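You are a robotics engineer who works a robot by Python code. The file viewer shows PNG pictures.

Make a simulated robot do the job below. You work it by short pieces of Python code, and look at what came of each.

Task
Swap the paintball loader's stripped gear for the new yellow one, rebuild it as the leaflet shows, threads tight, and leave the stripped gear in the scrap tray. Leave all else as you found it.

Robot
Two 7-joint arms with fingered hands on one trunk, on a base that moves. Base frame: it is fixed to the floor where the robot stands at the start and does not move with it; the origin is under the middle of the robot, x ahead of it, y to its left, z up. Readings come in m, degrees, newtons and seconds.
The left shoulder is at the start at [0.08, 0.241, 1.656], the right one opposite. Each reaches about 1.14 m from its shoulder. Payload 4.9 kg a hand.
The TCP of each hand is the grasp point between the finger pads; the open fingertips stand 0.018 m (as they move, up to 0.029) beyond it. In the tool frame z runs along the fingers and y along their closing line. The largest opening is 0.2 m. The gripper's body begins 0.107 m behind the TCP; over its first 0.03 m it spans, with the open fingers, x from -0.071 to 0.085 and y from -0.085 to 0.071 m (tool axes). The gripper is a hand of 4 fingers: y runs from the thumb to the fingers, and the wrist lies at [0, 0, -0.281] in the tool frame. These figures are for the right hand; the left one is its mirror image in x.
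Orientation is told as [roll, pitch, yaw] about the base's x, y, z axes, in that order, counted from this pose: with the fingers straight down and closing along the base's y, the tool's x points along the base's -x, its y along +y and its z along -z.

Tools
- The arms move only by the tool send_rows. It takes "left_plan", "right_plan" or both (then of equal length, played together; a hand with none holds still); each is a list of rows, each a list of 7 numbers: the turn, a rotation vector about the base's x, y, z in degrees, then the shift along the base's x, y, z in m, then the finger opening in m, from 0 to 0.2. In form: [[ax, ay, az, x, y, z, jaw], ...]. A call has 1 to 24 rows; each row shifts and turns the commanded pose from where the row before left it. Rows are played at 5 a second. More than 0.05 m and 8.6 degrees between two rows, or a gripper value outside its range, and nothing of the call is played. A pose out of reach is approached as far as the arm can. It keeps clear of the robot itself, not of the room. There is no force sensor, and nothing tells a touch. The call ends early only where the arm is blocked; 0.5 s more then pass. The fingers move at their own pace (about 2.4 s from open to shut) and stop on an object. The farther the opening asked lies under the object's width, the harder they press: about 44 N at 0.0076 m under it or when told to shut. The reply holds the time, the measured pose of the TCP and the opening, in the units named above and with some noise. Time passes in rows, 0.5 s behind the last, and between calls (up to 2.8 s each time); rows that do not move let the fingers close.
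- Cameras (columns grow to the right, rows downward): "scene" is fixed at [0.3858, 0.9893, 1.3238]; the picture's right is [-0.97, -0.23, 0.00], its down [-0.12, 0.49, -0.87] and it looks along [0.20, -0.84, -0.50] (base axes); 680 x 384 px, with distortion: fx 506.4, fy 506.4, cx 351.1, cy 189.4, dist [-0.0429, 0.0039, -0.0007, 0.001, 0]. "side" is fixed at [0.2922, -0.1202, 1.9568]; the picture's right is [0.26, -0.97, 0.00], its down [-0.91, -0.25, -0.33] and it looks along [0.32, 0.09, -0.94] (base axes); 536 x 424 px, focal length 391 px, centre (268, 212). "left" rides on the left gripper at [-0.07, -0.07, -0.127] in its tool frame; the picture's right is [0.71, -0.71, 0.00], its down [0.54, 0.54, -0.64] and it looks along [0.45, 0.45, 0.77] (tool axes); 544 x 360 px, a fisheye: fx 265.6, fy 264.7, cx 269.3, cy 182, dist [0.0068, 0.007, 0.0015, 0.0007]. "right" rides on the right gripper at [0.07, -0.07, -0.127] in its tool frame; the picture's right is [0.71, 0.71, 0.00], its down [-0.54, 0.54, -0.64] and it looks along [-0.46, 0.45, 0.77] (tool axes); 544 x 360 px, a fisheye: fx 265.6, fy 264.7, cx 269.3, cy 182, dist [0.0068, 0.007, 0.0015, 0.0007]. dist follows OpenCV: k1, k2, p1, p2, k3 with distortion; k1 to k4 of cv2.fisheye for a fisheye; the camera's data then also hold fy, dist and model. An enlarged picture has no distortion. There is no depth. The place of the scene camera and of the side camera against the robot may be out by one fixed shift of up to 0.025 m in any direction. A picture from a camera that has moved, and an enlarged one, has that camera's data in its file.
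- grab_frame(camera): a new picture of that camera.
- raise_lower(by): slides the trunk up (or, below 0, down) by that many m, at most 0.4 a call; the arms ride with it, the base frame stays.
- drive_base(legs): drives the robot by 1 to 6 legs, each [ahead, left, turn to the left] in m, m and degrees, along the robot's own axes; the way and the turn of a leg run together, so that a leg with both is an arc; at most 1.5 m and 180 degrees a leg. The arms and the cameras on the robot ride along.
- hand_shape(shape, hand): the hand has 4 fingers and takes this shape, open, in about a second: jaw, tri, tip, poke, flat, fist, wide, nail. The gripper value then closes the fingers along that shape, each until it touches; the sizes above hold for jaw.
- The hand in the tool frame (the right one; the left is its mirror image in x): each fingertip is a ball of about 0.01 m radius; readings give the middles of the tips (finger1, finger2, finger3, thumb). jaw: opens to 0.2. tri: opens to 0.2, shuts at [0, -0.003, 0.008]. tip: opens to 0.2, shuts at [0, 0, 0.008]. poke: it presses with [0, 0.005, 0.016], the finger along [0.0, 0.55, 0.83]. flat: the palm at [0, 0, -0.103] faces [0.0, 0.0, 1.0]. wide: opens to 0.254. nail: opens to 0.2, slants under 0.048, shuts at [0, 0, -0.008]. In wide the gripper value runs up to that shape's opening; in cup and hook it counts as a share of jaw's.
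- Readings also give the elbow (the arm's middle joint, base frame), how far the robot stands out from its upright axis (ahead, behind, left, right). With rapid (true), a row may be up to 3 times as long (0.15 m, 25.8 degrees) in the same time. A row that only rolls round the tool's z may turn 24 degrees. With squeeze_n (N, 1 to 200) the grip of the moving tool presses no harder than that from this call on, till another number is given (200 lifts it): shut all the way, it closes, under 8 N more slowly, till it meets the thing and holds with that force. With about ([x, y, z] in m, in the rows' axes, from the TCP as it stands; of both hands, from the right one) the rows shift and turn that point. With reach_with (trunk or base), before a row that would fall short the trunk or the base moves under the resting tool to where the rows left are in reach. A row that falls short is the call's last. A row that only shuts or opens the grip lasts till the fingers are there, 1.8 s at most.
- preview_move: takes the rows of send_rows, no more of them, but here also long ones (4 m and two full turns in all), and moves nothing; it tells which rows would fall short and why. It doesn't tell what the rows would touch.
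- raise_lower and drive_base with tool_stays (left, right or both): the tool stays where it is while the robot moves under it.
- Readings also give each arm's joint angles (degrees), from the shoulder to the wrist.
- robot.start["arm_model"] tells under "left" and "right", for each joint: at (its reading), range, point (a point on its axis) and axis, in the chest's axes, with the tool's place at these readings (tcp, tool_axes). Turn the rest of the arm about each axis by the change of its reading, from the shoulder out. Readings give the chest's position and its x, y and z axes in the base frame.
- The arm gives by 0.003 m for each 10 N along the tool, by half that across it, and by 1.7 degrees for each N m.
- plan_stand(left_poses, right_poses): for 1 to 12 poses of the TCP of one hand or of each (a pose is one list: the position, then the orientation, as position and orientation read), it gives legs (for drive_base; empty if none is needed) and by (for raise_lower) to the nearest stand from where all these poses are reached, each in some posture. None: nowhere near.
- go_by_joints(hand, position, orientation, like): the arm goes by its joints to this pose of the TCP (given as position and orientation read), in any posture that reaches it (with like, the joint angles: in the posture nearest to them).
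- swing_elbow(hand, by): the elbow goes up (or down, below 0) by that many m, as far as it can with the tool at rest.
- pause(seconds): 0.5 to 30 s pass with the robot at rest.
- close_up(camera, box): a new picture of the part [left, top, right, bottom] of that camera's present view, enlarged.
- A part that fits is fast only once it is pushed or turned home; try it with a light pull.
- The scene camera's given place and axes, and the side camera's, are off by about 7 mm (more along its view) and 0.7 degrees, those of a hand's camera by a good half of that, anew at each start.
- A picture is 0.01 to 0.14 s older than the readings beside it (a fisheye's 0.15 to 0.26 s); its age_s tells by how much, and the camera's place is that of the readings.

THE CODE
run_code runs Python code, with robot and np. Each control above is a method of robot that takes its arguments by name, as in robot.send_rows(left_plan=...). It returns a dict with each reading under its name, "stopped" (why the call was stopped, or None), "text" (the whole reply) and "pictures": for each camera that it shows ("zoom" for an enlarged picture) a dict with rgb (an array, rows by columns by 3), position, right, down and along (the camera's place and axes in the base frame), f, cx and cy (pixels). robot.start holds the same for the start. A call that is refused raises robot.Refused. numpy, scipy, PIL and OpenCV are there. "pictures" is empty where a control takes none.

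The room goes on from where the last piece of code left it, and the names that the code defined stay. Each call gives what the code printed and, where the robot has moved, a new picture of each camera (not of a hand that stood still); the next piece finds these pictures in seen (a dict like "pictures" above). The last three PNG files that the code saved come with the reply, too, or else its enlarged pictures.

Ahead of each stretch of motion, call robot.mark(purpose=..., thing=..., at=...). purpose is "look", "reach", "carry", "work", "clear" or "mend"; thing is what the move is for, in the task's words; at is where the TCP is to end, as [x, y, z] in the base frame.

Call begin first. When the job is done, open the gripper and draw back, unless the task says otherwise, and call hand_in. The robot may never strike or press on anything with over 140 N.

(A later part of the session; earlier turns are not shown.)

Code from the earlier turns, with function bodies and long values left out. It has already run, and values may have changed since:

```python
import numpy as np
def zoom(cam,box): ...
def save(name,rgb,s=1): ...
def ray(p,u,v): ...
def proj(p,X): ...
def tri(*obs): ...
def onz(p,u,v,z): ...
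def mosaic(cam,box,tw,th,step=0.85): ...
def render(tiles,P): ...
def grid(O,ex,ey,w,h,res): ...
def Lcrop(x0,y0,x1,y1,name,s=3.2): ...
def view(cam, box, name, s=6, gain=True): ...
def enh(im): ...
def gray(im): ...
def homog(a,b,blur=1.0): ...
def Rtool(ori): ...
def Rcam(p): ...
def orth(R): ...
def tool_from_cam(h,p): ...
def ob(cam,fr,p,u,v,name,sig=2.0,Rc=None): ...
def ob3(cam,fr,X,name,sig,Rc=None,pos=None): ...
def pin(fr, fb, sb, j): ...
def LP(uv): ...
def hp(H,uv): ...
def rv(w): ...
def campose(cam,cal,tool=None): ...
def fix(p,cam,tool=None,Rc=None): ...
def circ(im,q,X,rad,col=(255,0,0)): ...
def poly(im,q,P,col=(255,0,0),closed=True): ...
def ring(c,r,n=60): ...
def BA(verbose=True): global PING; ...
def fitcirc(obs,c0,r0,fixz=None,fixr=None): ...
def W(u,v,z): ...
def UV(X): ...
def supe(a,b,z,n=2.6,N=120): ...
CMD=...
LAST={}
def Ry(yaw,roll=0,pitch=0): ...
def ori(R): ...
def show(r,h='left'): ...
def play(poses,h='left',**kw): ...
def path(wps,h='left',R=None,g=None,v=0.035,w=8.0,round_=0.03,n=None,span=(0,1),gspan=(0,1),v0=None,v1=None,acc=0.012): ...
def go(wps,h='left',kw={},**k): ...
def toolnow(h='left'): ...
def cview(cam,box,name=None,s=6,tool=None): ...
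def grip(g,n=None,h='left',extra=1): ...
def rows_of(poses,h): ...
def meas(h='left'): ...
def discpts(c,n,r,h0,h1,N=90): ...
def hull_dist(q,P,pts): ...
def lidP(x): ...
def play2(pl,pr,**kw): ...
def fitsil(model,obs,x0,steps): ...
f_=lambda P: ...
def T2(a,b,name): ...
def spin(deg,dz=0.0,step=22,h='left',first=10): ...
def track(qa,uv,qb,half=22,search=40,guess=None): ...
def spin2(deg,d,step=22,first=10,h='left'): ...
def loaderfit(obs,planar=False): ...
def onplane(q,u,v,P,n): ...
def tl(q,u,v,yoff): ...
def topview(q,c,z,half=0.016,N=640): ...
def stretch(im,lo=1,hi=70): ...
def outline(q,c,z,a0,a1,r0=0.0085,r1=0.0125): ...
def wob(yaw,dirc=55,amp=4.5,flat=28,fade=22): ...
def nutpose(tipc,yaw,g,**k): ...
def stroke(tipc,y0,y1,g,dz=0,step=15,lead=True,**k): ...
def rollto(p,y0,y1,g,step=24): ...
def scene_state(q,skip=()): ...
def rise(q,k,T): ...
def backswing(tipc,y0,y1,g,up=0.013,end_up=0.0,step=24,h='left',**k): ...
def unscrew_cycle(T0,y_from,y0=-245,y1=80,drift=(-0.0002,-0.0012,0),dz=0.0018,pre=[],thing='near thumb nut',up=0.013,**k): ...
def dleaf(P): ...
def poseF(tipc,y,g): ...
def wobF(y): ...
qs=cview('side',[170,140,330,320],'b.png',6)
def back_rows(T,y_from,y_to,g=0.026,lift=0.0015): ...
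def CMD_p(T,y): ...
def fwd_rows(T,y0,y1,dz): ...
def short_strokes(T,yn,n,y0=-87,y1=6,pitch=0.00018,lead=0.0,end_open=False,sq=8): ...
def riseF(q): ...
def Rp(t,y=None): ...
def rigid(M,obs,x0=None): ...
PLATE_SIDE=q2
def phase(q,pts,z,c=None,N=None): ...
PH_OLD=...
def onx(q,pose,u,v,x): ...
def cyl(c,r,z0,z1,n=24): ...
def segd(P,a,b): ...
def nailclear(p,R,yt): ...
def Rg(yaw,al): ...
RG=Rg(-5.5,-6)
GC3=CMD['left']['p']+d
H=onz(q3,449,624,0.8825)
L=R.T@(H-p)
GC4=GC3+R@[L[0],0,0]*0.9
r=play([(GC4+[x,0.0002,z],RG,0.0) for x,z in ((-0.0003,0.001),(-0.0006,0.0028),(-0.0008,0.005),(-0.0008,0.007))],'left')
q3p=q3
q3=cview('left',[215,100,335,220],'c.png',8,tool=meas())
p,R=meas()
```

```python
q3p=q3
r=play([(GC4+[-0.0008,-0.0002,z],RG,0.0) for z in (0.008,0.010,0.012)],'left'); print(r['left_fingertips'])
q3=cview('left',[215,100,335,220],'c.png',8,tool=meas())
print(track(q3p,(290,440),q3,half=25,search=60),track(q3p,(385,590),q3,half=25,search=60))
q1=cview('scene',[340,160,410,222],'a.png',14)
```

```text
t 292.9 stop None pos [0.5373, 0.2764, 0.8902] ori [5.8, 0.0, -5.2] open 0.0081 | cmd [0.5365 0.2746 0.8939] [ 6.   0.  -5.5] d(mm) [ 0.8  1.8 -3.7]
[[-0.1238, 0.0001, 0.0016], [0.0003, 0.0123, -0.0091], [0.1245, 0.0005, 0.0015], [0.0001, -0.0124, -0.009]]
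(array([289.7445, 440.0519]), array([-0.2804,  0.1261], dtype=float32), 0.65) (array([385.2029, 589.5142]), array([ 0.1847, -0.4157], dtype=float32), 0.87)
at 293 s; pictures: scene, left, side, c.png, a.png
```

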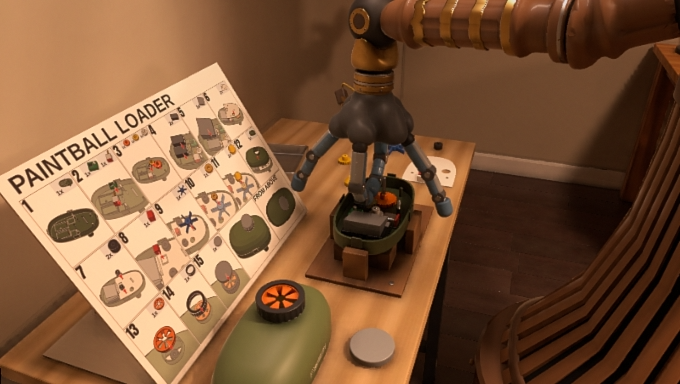

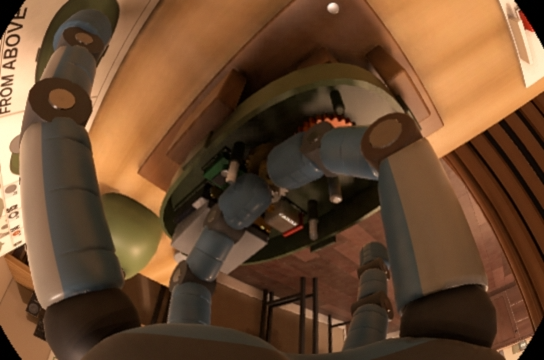

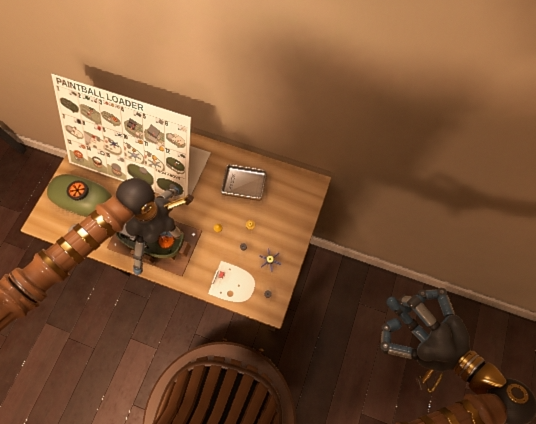

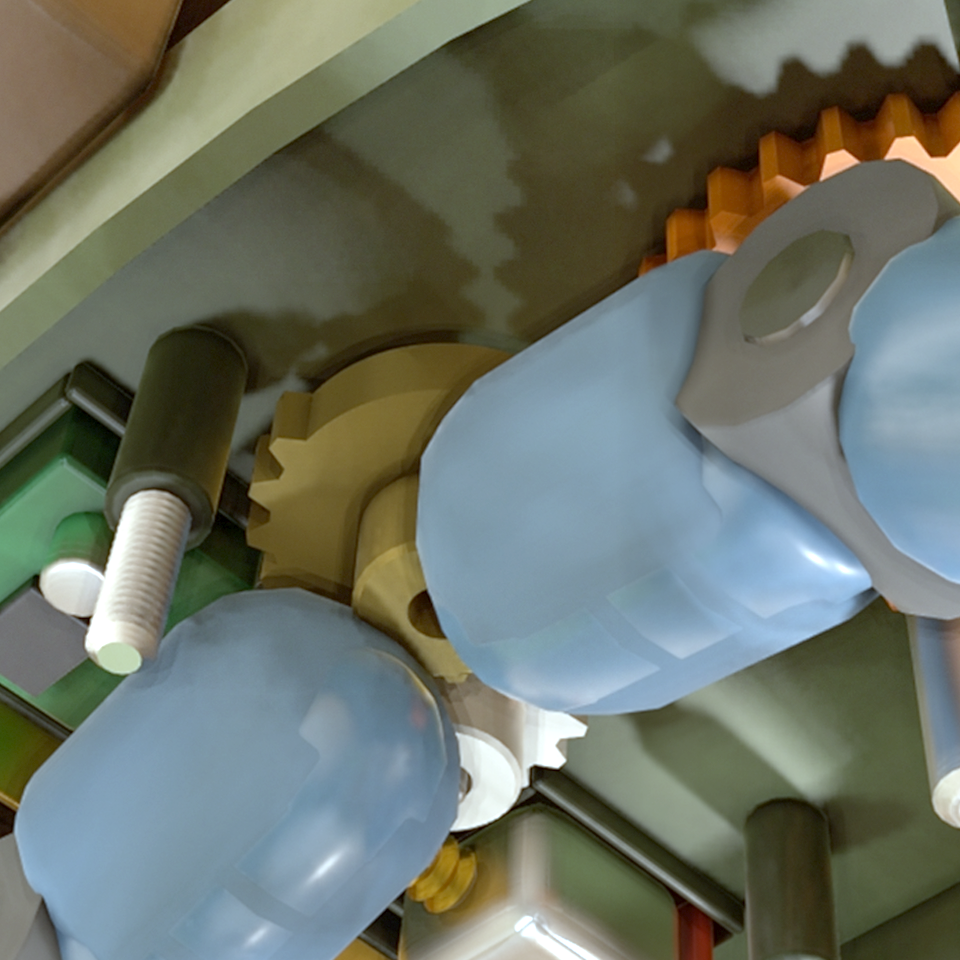

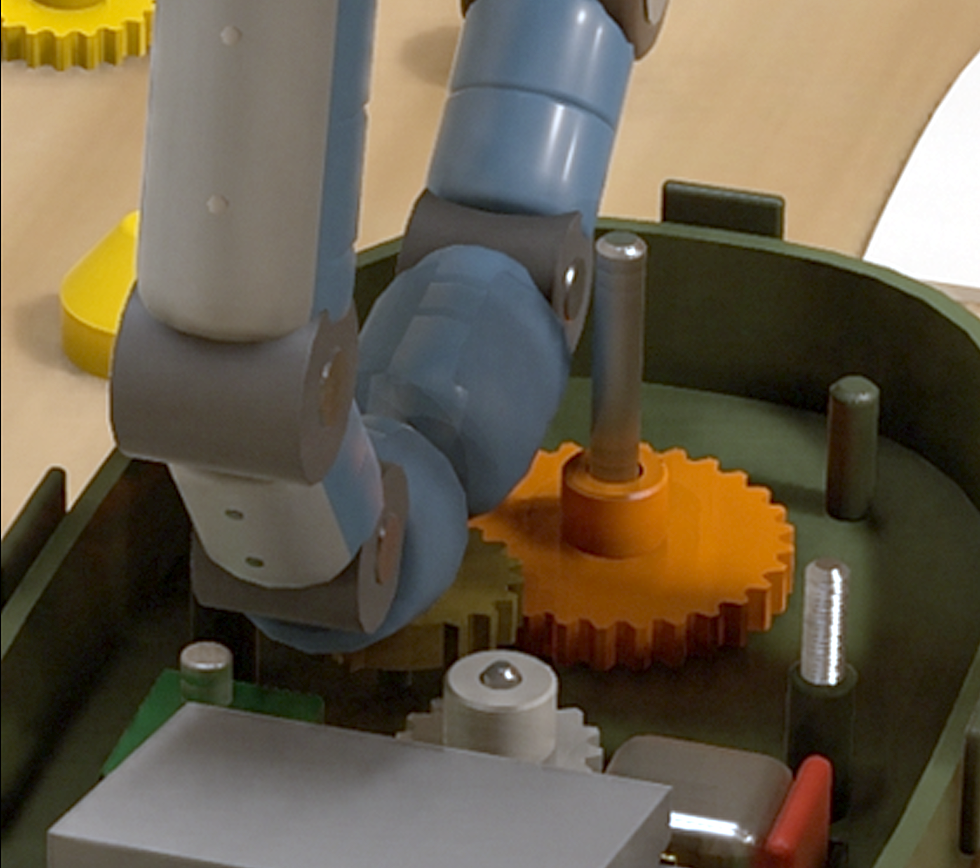

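```python
qa=cview('scene',[262,135,322,190],'a.png',14)
print('far edge',onz(qs,280,0,0.82),onz(qs,960,215,0.82))
R_T=Rg(5,-6); TRAY_PUT=np.array([0.757,0.084,0.839])
p=CMD['left']['p'].copy()
ps=path([p+[0,0,0.055],[0.565,0.16,0.95],[0.757,0.084,0.915],TRAY_PUT],R=R_T,v=0.035,span=(0.3,0.8),round_=0.035,v0=0.004,v1=0.002,acc=0.006)
print(len(ps)); print(robot.preview_move(left_plan=rows_of(ps,'left')[:24])['text'])
```

```text
far edge [0.899  0.2209 0.82  ] [ 0.8675 -0.1728  0.82  ]
18
left hand would fall short: row 15, 16, 17, 18 (row 15: the arm is stretched; short by 0.007 m and 0.0 degrees; the last pose is in reach with the trunk moved by -0.05 m; with reach_with the robot looks for a place from which the rows are in reach)
left fingertips at the last pose, as now bent (base frame): [[0.881, 0.097, 0.833], [0.757, 0.098, 0.846], [0.634, 0.075, 0.834], [0.759, 0.073, 0.843]]
at 293 s; pictures: scene, side, a.png
```

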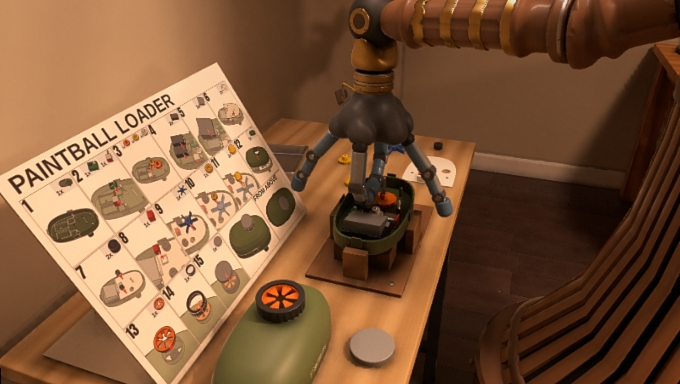

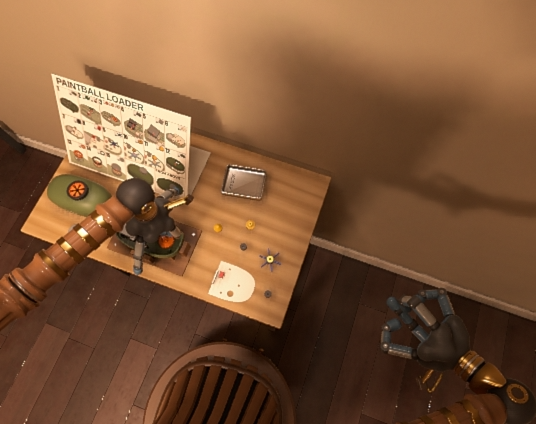

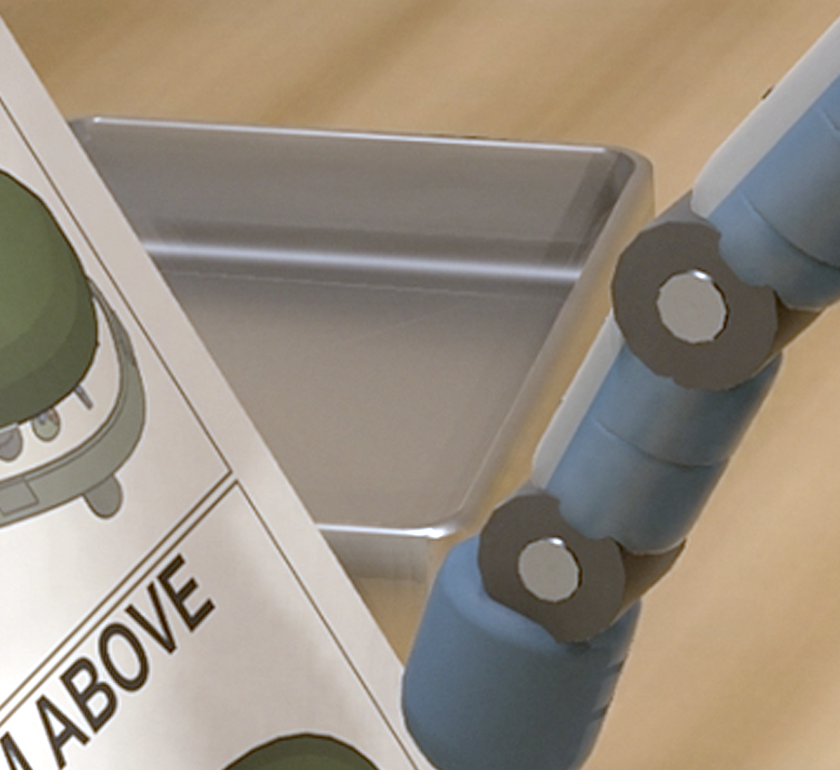

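```python
print(tri((qa,645,158),(qs,552,348)),tri((qa,462,528),(qs,308,312)))
p=CMD['left']['p'].copy()
ps=path([p+[0,0,0.055],[0.565,0.16,0.95],[0.76,0.084,0.94]],R=R_T,v=0.035,span=(0.35,0.9),round_=0.035,v0=0.004,v1=0.005,acc=0.006)
print(robot.preview_move(left_plan=rows_of(ps+[(np.array([0.76,0.084,0.918]),R_T,0.0)],'left'))['text'])
r=play(ps,'left'); print(r['left_fingertips'])
q3=cview('left',[150,40,390,280],'c.png',4,tool=meas())
```

```text
(array([0.727 , 0.0162, 0.8433]), [0.0005, 0.0005]) (array([0.7131, 0.1436, 0.8455]), [0.0004, 0.0004])
every row is in reach
left fingertips at the last pose, as now bent (base frame): [[0.884, 0.097, 0.912], [0.76, 0.098, 0.925], [0.637, 0.075, 0.913], [0.762, 0.073, 0.922]]
t 297.1 stop None pos [0.762, 0.0863, 0.936] ori [5.8, 0.3, 5.2] open 0.0055 | cmd [0.76  0.084 0.94 ] [6. 0. 5.] d(mm) [ 2.   2.3 -4. ]
[[-0.122, 0.0002, 0.0036], [-0.0011, 0.0122, -0.0074], [0.1211, -0.0002, 0.0026], [-0.0008, -0.0122, -0.0076]]
at 297 s; pictures: scene, left, side, c.png
```

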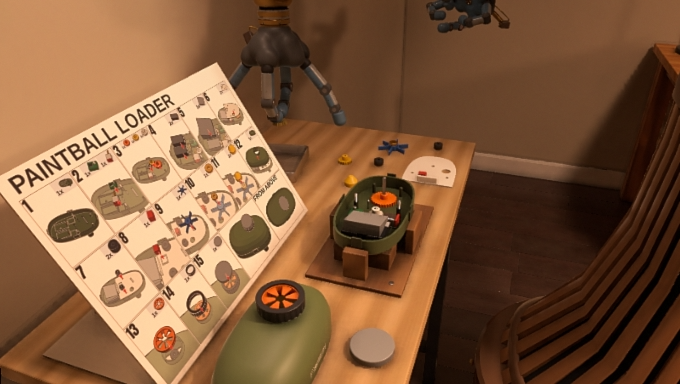

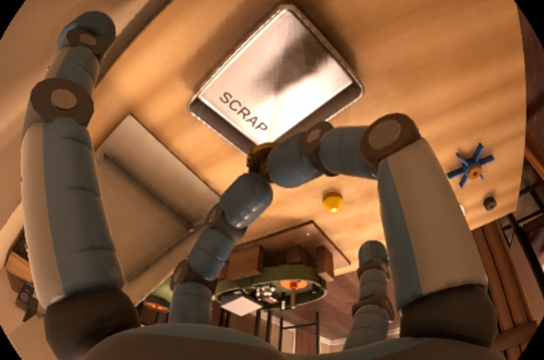

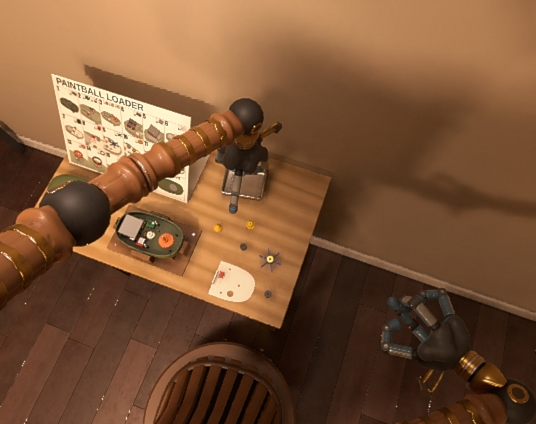

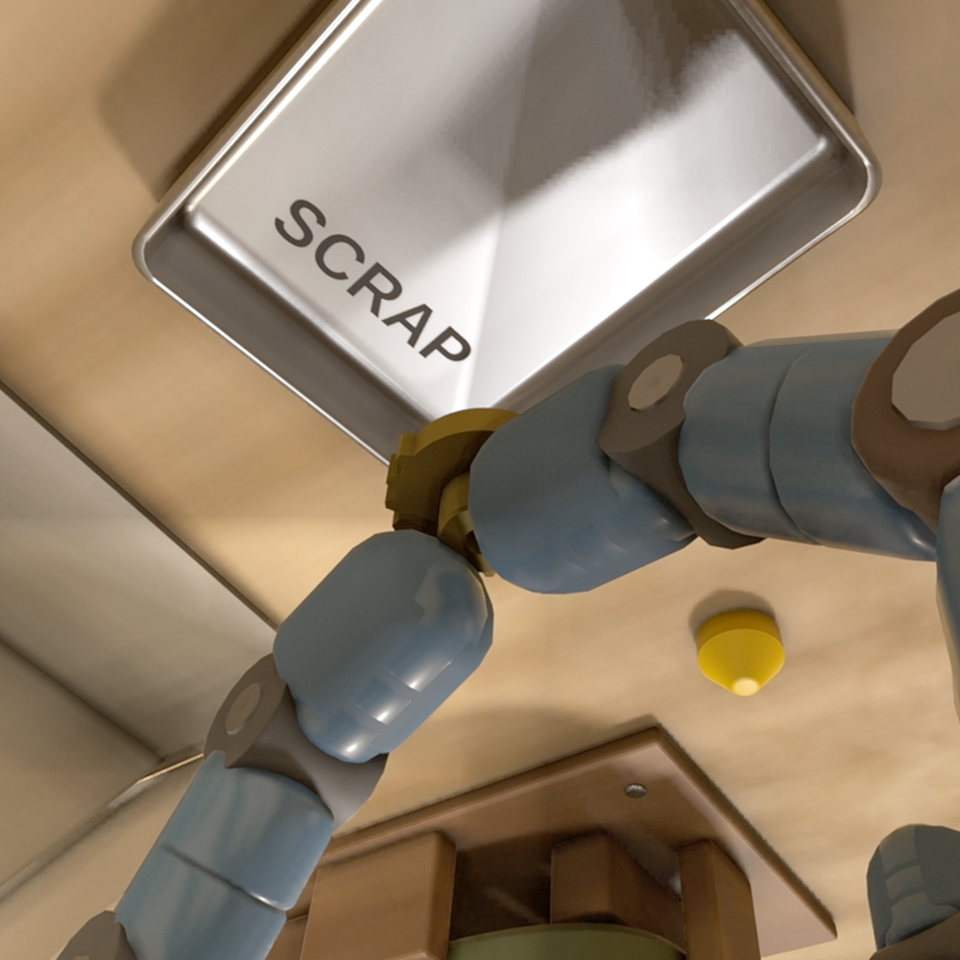

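```python
print(tri((qs,381,213),(q3,300,222)),tri((qs,366,292),(q3,448,348)))
r=robot.raise_lower(by=-0.08); LAST.update(r)
for h in CMD: CMD[h]['p']=CMD[h]['p']-[0,0,0.08]
show(r); show(r,'right'); print(r['chest position'])
q3=cview('left',[150,40,390,280],'c.png',4,tool=meas())
qa=cview('scene',[252,115,332,190],'a.png',12)
```

```text
(array([0.7874, 0.1289, 0.8229]), [0.0007, 0.0007]) (array([0.7407, 0.1233, 0.8242]), [0.0009, 0.0009])
t 298.7 stop None pos [0.7609, 0.0885, 0.8559] ori [5.7, 0.3, 5.2] open 0.0056 | cmd [0.76  0.084 0.86 ] [6. 0. 5.] d(mm) [ 0.9  4.5 -4.1]
t 298.7 stop None pos [0.4788, -0.3787, 0.9515] ori [65.0, 0.0, -35.1] open 0.0001 | cmd [ 0.48 -0.38  0.95] [ 65.   0. -35.] d(mm) [-1.2  1.3  1.5]
[0.007, -0.0011, 1.5773]
at 299 s; pictures: scene, right, left, side, c.png, a.png
```

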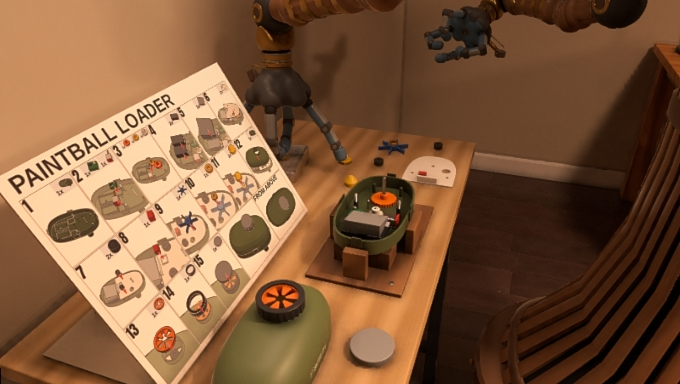

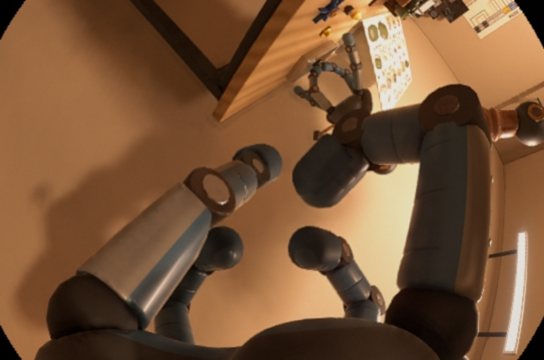

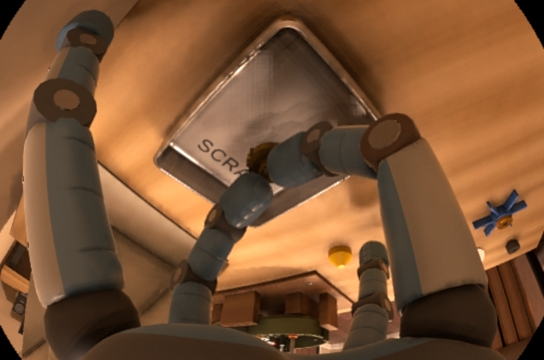

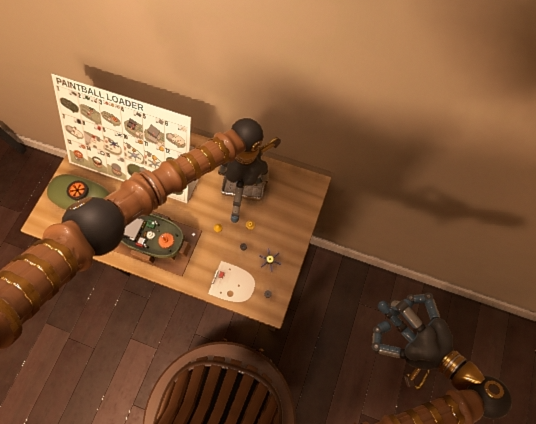

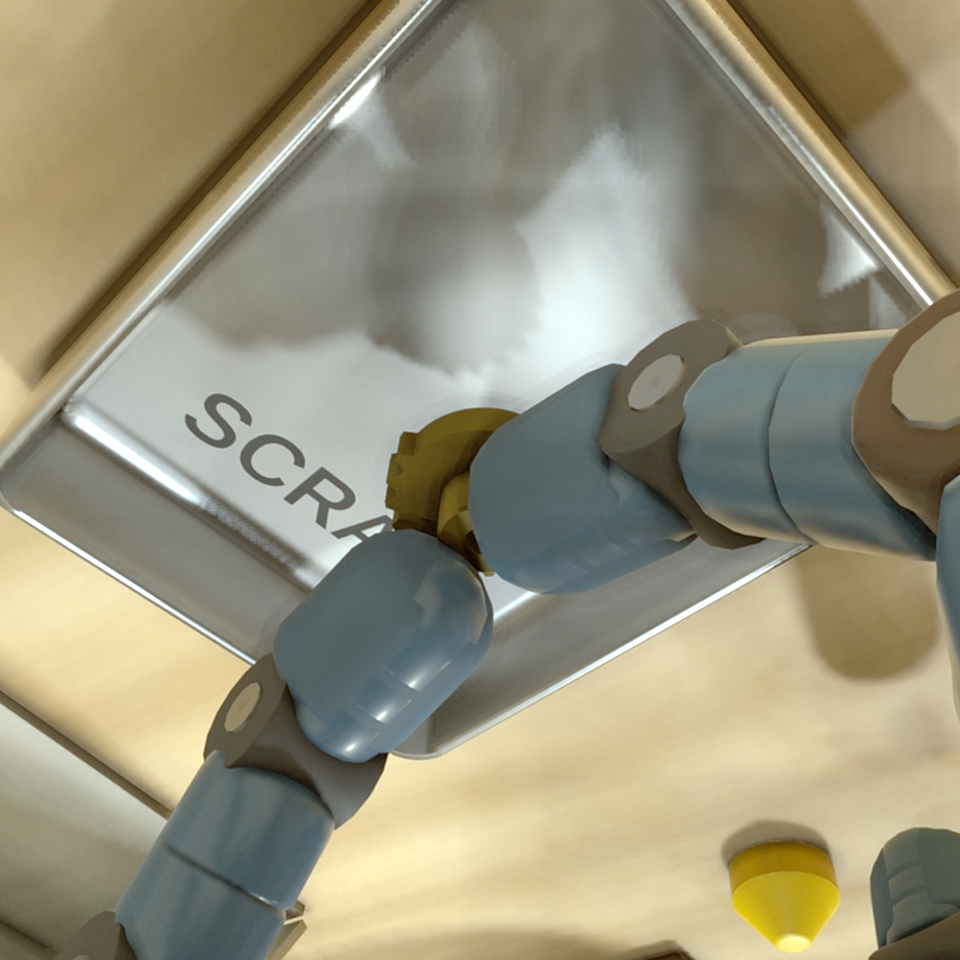

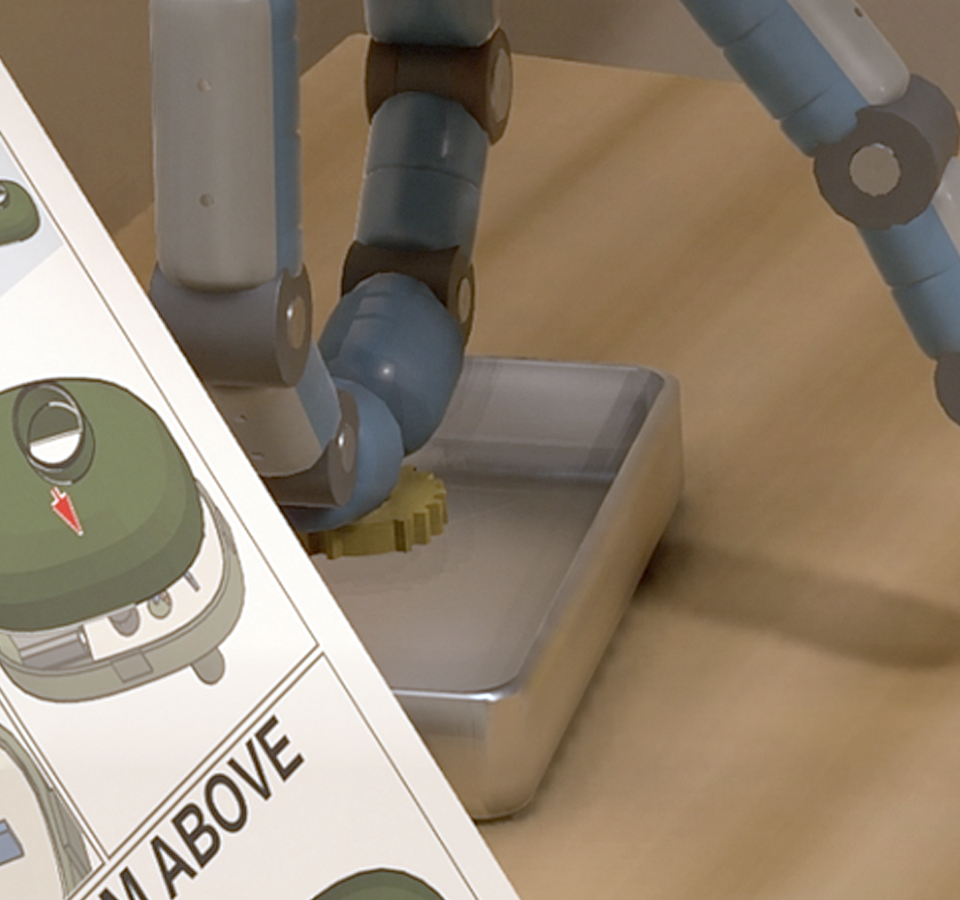

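```python
r=go([[0.76,0.083,0.8425]],v=0.008,v0=0.005,v1=0.002,acc=0.004)
robot.mark(purpose='clear',thing='stripped gear',at=[0.755,0.08,0.89])
r=play([(CMD['left']['p'],CMD['left']['R'],0.019)],'left')
NG=onz(PLATE_SIDE,722,303,0.8355); print('new gear',NG)
robot.mark(purpose='reach',thing='new yellow gear',at=[float(NG[0]),float(NG[1]),0.831])
r=go([[0.76,0.083,0.895],[NG[0]-0.0005,NG[1]-0.003,0.90],[NG[0]-0.0005,NG[1]-0.003,0.862]],R=Ry(-45),v=0.03,span=(0.2,0.8),round_=0.03,v0=0.006,v1=0.004); print(r['left_fingertips'])
q3=cview('left',[235,105,305,185],'c.png',12,tool=meas())
q2=cview('side',[200,150,290,240],'b.png',10)
A6=cview('scene',[345,172,410,222],'a.png',16)
```

```text
t 299.7 stop None pos [0.7612, 0.0851, 0.8368] ori [5.8, 0.3, 5.2] open 0.0056 | cmd [0.76   0.083  0.8425] [6. 0. 5.] d(mm) [ 1.2  2.1 -5.7]
t 301.2 stop None pos [0.7602, 0.0871, 0.8368] ori [5.8, 0.6, 5.1] open 0.0191 | cmd [0.76   0.083  0.8425] [6. 0. 5.] d(mm) [ 0.2  4.1 -5.7]
new gear [0.64   0.0298 0.8355]
t 304.4 stop None pos [0.641, 0.0285, 0.8588] ori [-0.1, 0.1, -44.9] open 0.0191 | cmd [0.6395 0.0268 0.862 ] [  0.   0. -45.] d(mm) [ 1.5  1.7 -3.2]
[[-0.1448, -0.0002, -0.0119], [-0.0004, 0.0194, -0.0081], [0.1463, 0.001, -0.0144], [-0.0001, -0.019, -0.0083]]
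at 304 s; pictures: scene, left, side, c.png, b.png, a.png
```

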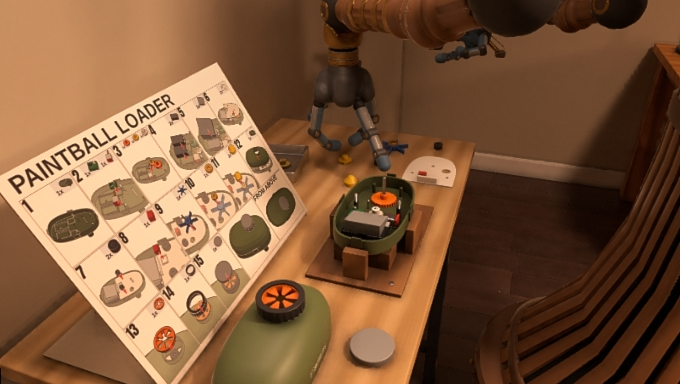

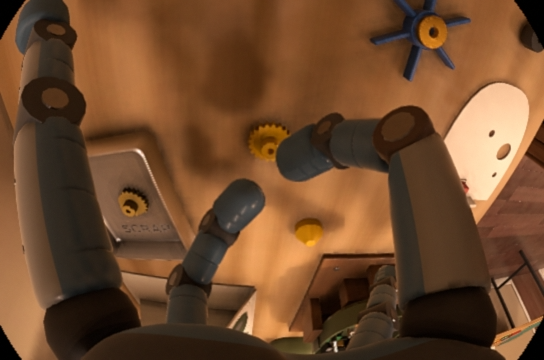

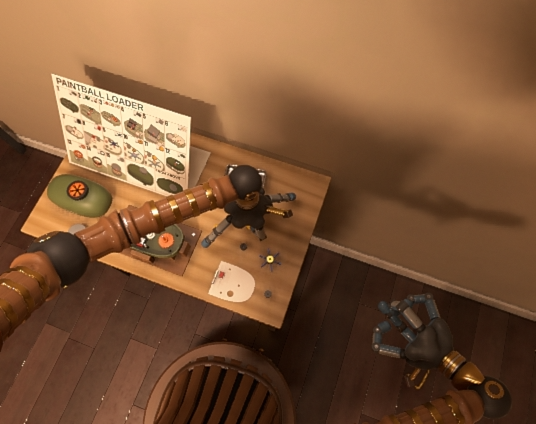

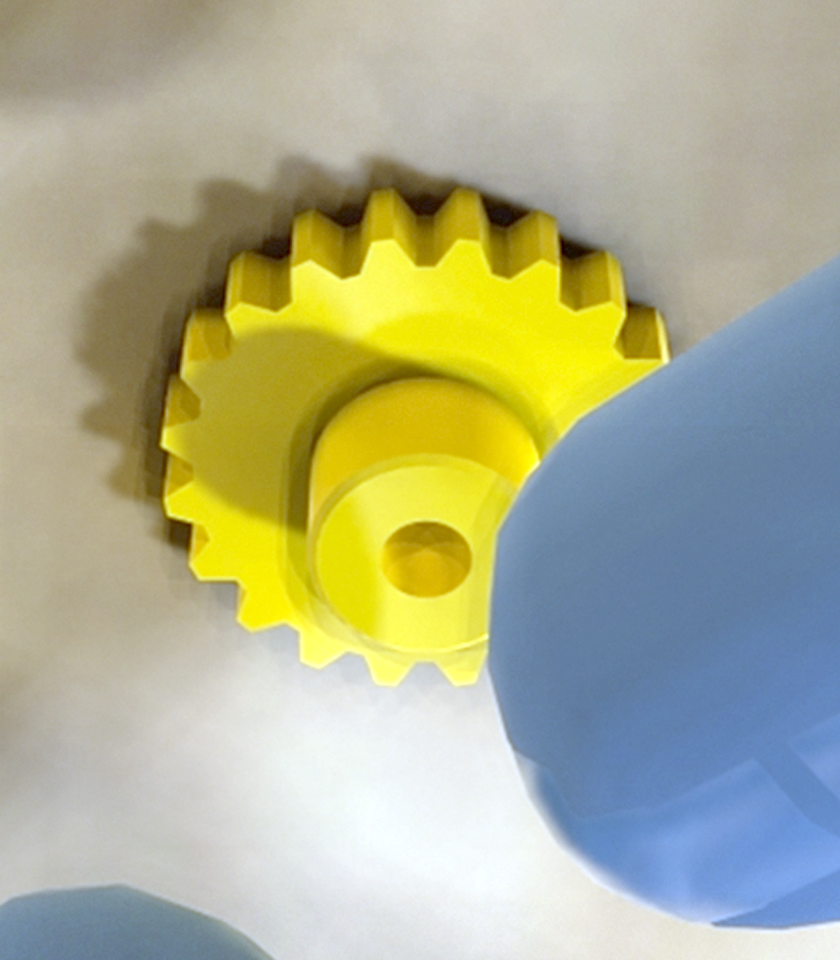

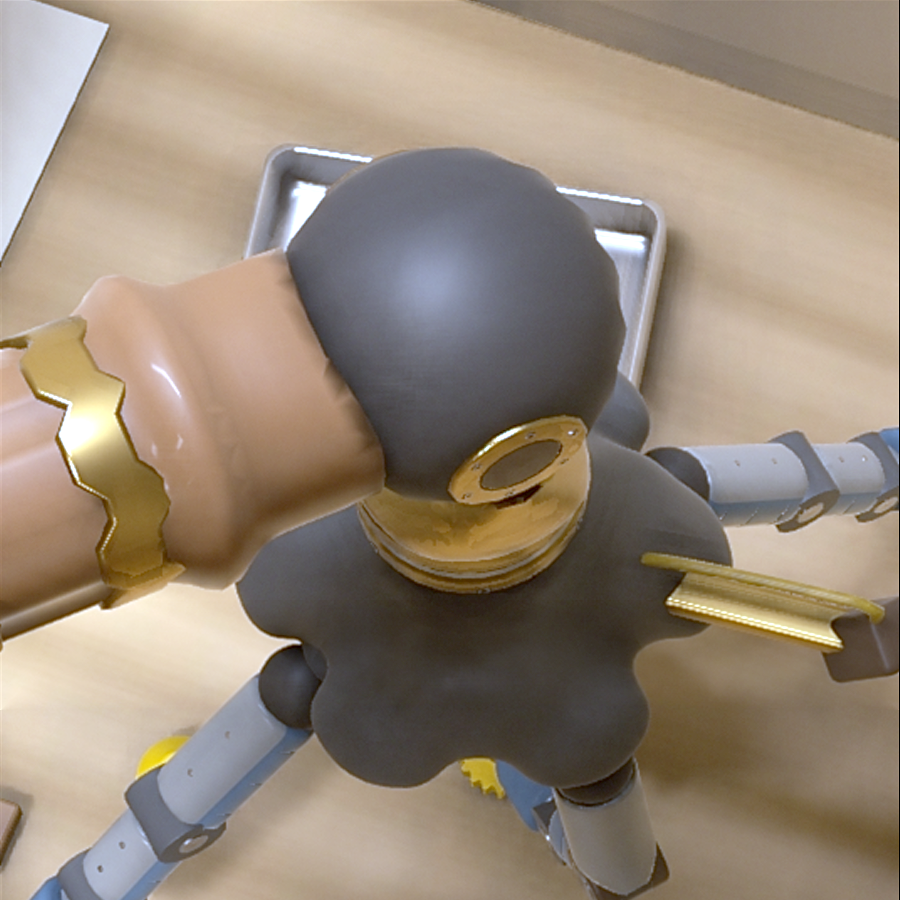

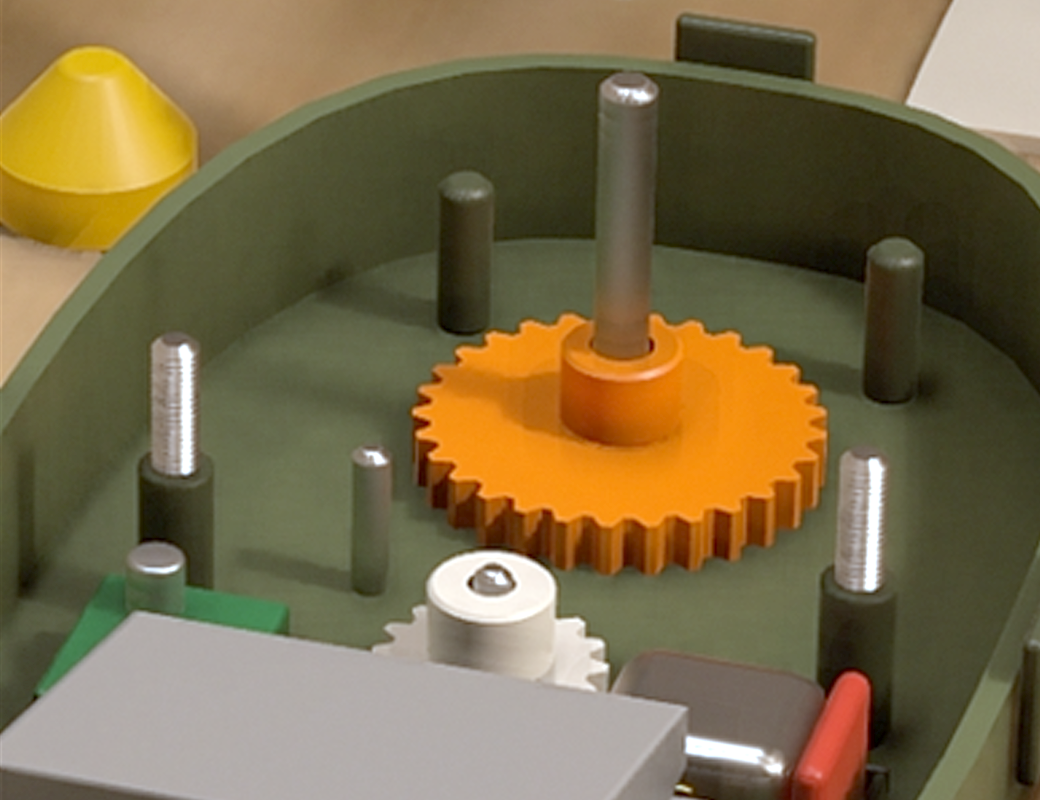

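```python
PH_NEW=phase(q3,[(386,239),(468,239),(545,264),(303,264),(236,309),(188,369),(162,441),(168,513),(196,575),(247,630),(312,667),(386,686),(462,685),(615,309)],0.8268,N=20)
qn_=cview('scene',[330,145,360,170],None,20)
H=onz(q3,427,559,0.8352); print('hub',H,'tcp',meas()[0],LAST['left_orientation'])
save(qn_['rgb'],'a.png') if False else None
for z in (0.834,0.835,0.836): print(z,onz(q3,427,559,z))
# yaw at the pick so that at yaw -5.5 the teeth stand at the old phase
need=(PH_OLD-PH_NEW)%18; print('turn needed mod 18',need,[round(-5.5-(need+18*k),1) for k in range(4)])
```

```text
centre [0.6406 0.0289 0.0149] N 20 fit 0.97 phase -8.66 angles [-134.3 -115.7  -98.6  -81.7  -63.4  -45.5  -27.3   -8.2   10.3   27.6   46.1   63.7   81.2   98.5]
hub [0.6406 0.0292 0.8352] tcp [0.641  0.0285 0.8588] [-0.1, 0.1, -44.9]
0.834 [0.6406 0.03   0.834 ]
0.835 [0.6406 0.0293 0.835 ]
0.836 [0.6406 0.0286 0.836 ]
turn needed mod 18 12.241213913497264 [np.float64(-17.7), np.float64(-35.7), np.float64(-53.7), np.float64(-71.7)]
at 304 s; pictures: 1563_zoom.png
```

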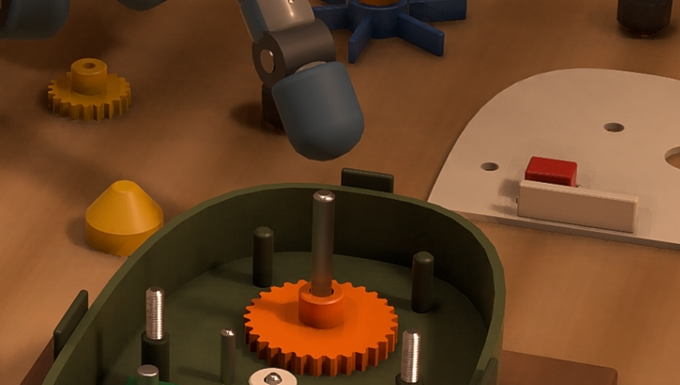

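```python
NGC=CMD['left']['p']+[-0.0004,0.0006,0]; NGC[2]=0.833
r=go([NGC],R=Ry(-35.7),g=0.016,v=0.009,v0=0.006,v1=0.0015,acc=0.003,span=(0,0.6),gspan=(0,0.1)); print(r['left_fingertips'])
q3=cview('left',[235,125,305,205],'c.png',12,tool=meas())
q1=cview('scene',[315,130,375,175],'a.png',14)
```

```text
t 305.9 stop None pos [0.6398, 0.0289, 0.8283] ori [-0.4, 0.3, -35.8] open 0.0163 | cmd [0.6391 0.0274 0.833 ] [  0.    0.  -35.7] d(mm) [ 0.7  1.5 -4.7]
[[-0.1443, 0.0003, -0.0106], [0.0002, 0.0175, -0.0075], [0.1419, 0.0002, -0.009], [0.0, -0.0186, -0.0087]]
at 306 s; pictures: scene, left, side, c.png, a.png
```

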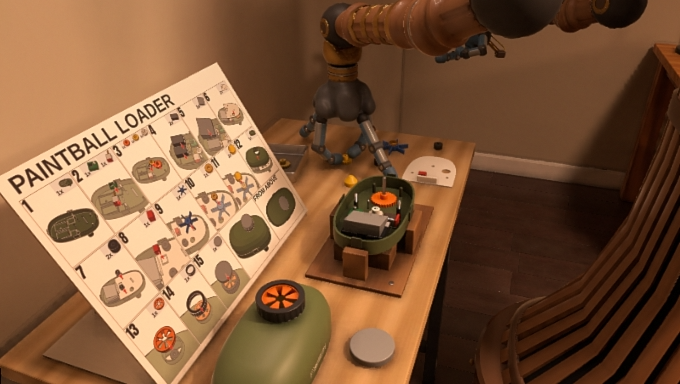

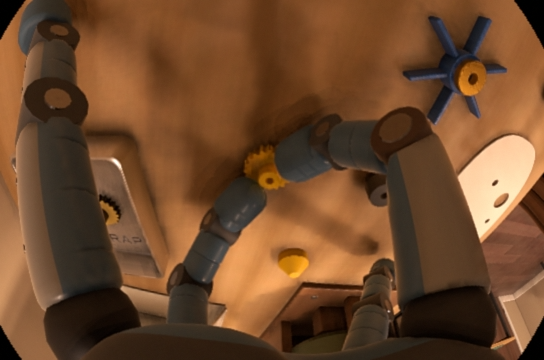

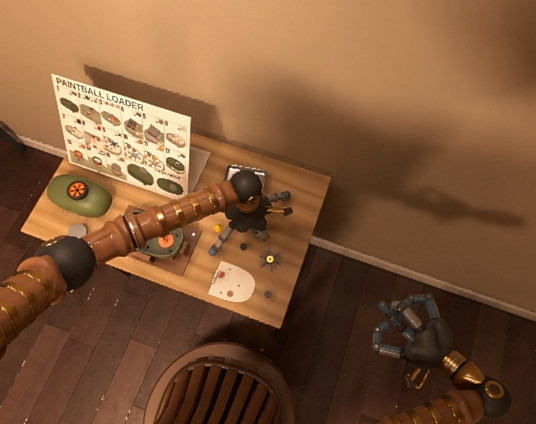

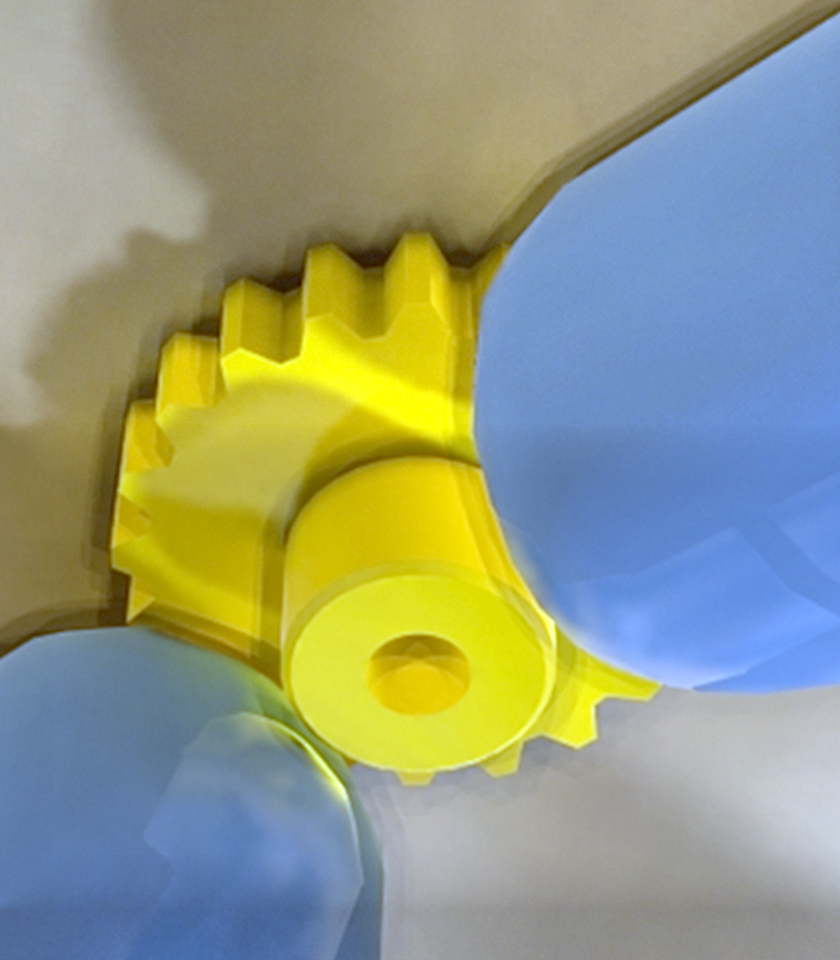

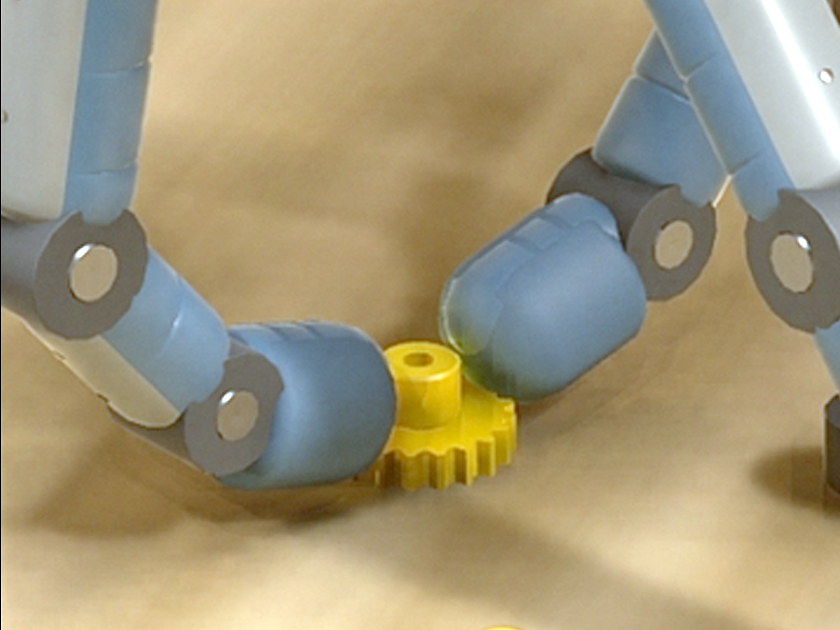

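```python
X,e=tri((q3,419,674),(q1,418,359)); p,R=meas(); print(X,e,'in tool',((R.T@(X-p))*1000).round(2))
H=onz(q3,419,674,0.8352); L=R.T@(H-p); print('in tool (z fixed)',(L*1000).round(2))
print(fitcirc([(q3,[(290,672),(548,672),(419,573),(419,770),(328,600),(510,600),(328,742),(510,742)])],H,0.0062,fixr=0.0062))
```

```text
[0.6399 0.0287 0.8358] [0.0001, 0.0001] in tool [-0.18 -0.11 -7.51]
in tool (z fixed) [ 0.14  0.31 -6.9 ]
(array([0.6394, 0.0322, 0.8316, 0.0062]), 3e-05)
at 306 s; pictures: none, as the robot has not moved
```

```python
R=CMD['left']['R']; p=CMD['left']['p'].copy()
r=play([(p+[0,0,0.0003],R,0.0)]*3,'left',squeeze_n=8); print(r['left_fingertips'])
qg0=cview('left',[235,125,305,205],'b.png',12,tool=meas())
robot.mark(purpose='carry',thing='new yellow gear',at=[0.5367,0.2763,0.885])
r=play([(p+[0,0,z],R,0.0) for z in (0.002,0.006,0.013,0.021)],'left'); print(r['left_fingertips'])
q3=cview('left',[235,125,305,205],'c.png',12,tool=meas())
q1=cview('scene',[315,125,375,170],'a.png',14)
```

```text
t 307.4 stop None pos [0.6411, 0.0281, 0.8313] ori [-0.3, 0.0, -35.8] open 0.0084 | cmd [0.6391 0.0274 0.8333] [  0.    0.  -35.7] d(mm) [ 2.   0.7 -2. ]
[[-0.1264, 0.0004, 0.0013], [-0.0001, 0.0138, -0.0082], [0.1288, 0.0004, -0.0003], [0.0, -0.0135, -0.0079]]
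t 308.6 stop None pos [0.6402, 0.0302, 0.8485] ori [-0.3, 0.2, -35.7] open 0.0079 | cmd [0.6391 0.0274 0.854 ] [  0.    0.  -35.7] d(mm) [ 1.1  2.8 -5.5]
[[-0.1292, -0.0004, 0.0003], [-0.0001, 0.0116, -0.009], [0.1189, -0.0002, 0.0043], [-0.0006, -0.0129, -0.0093]]
at 309 s; pictures: scene, left, side, b.png, c.png, a.png
```

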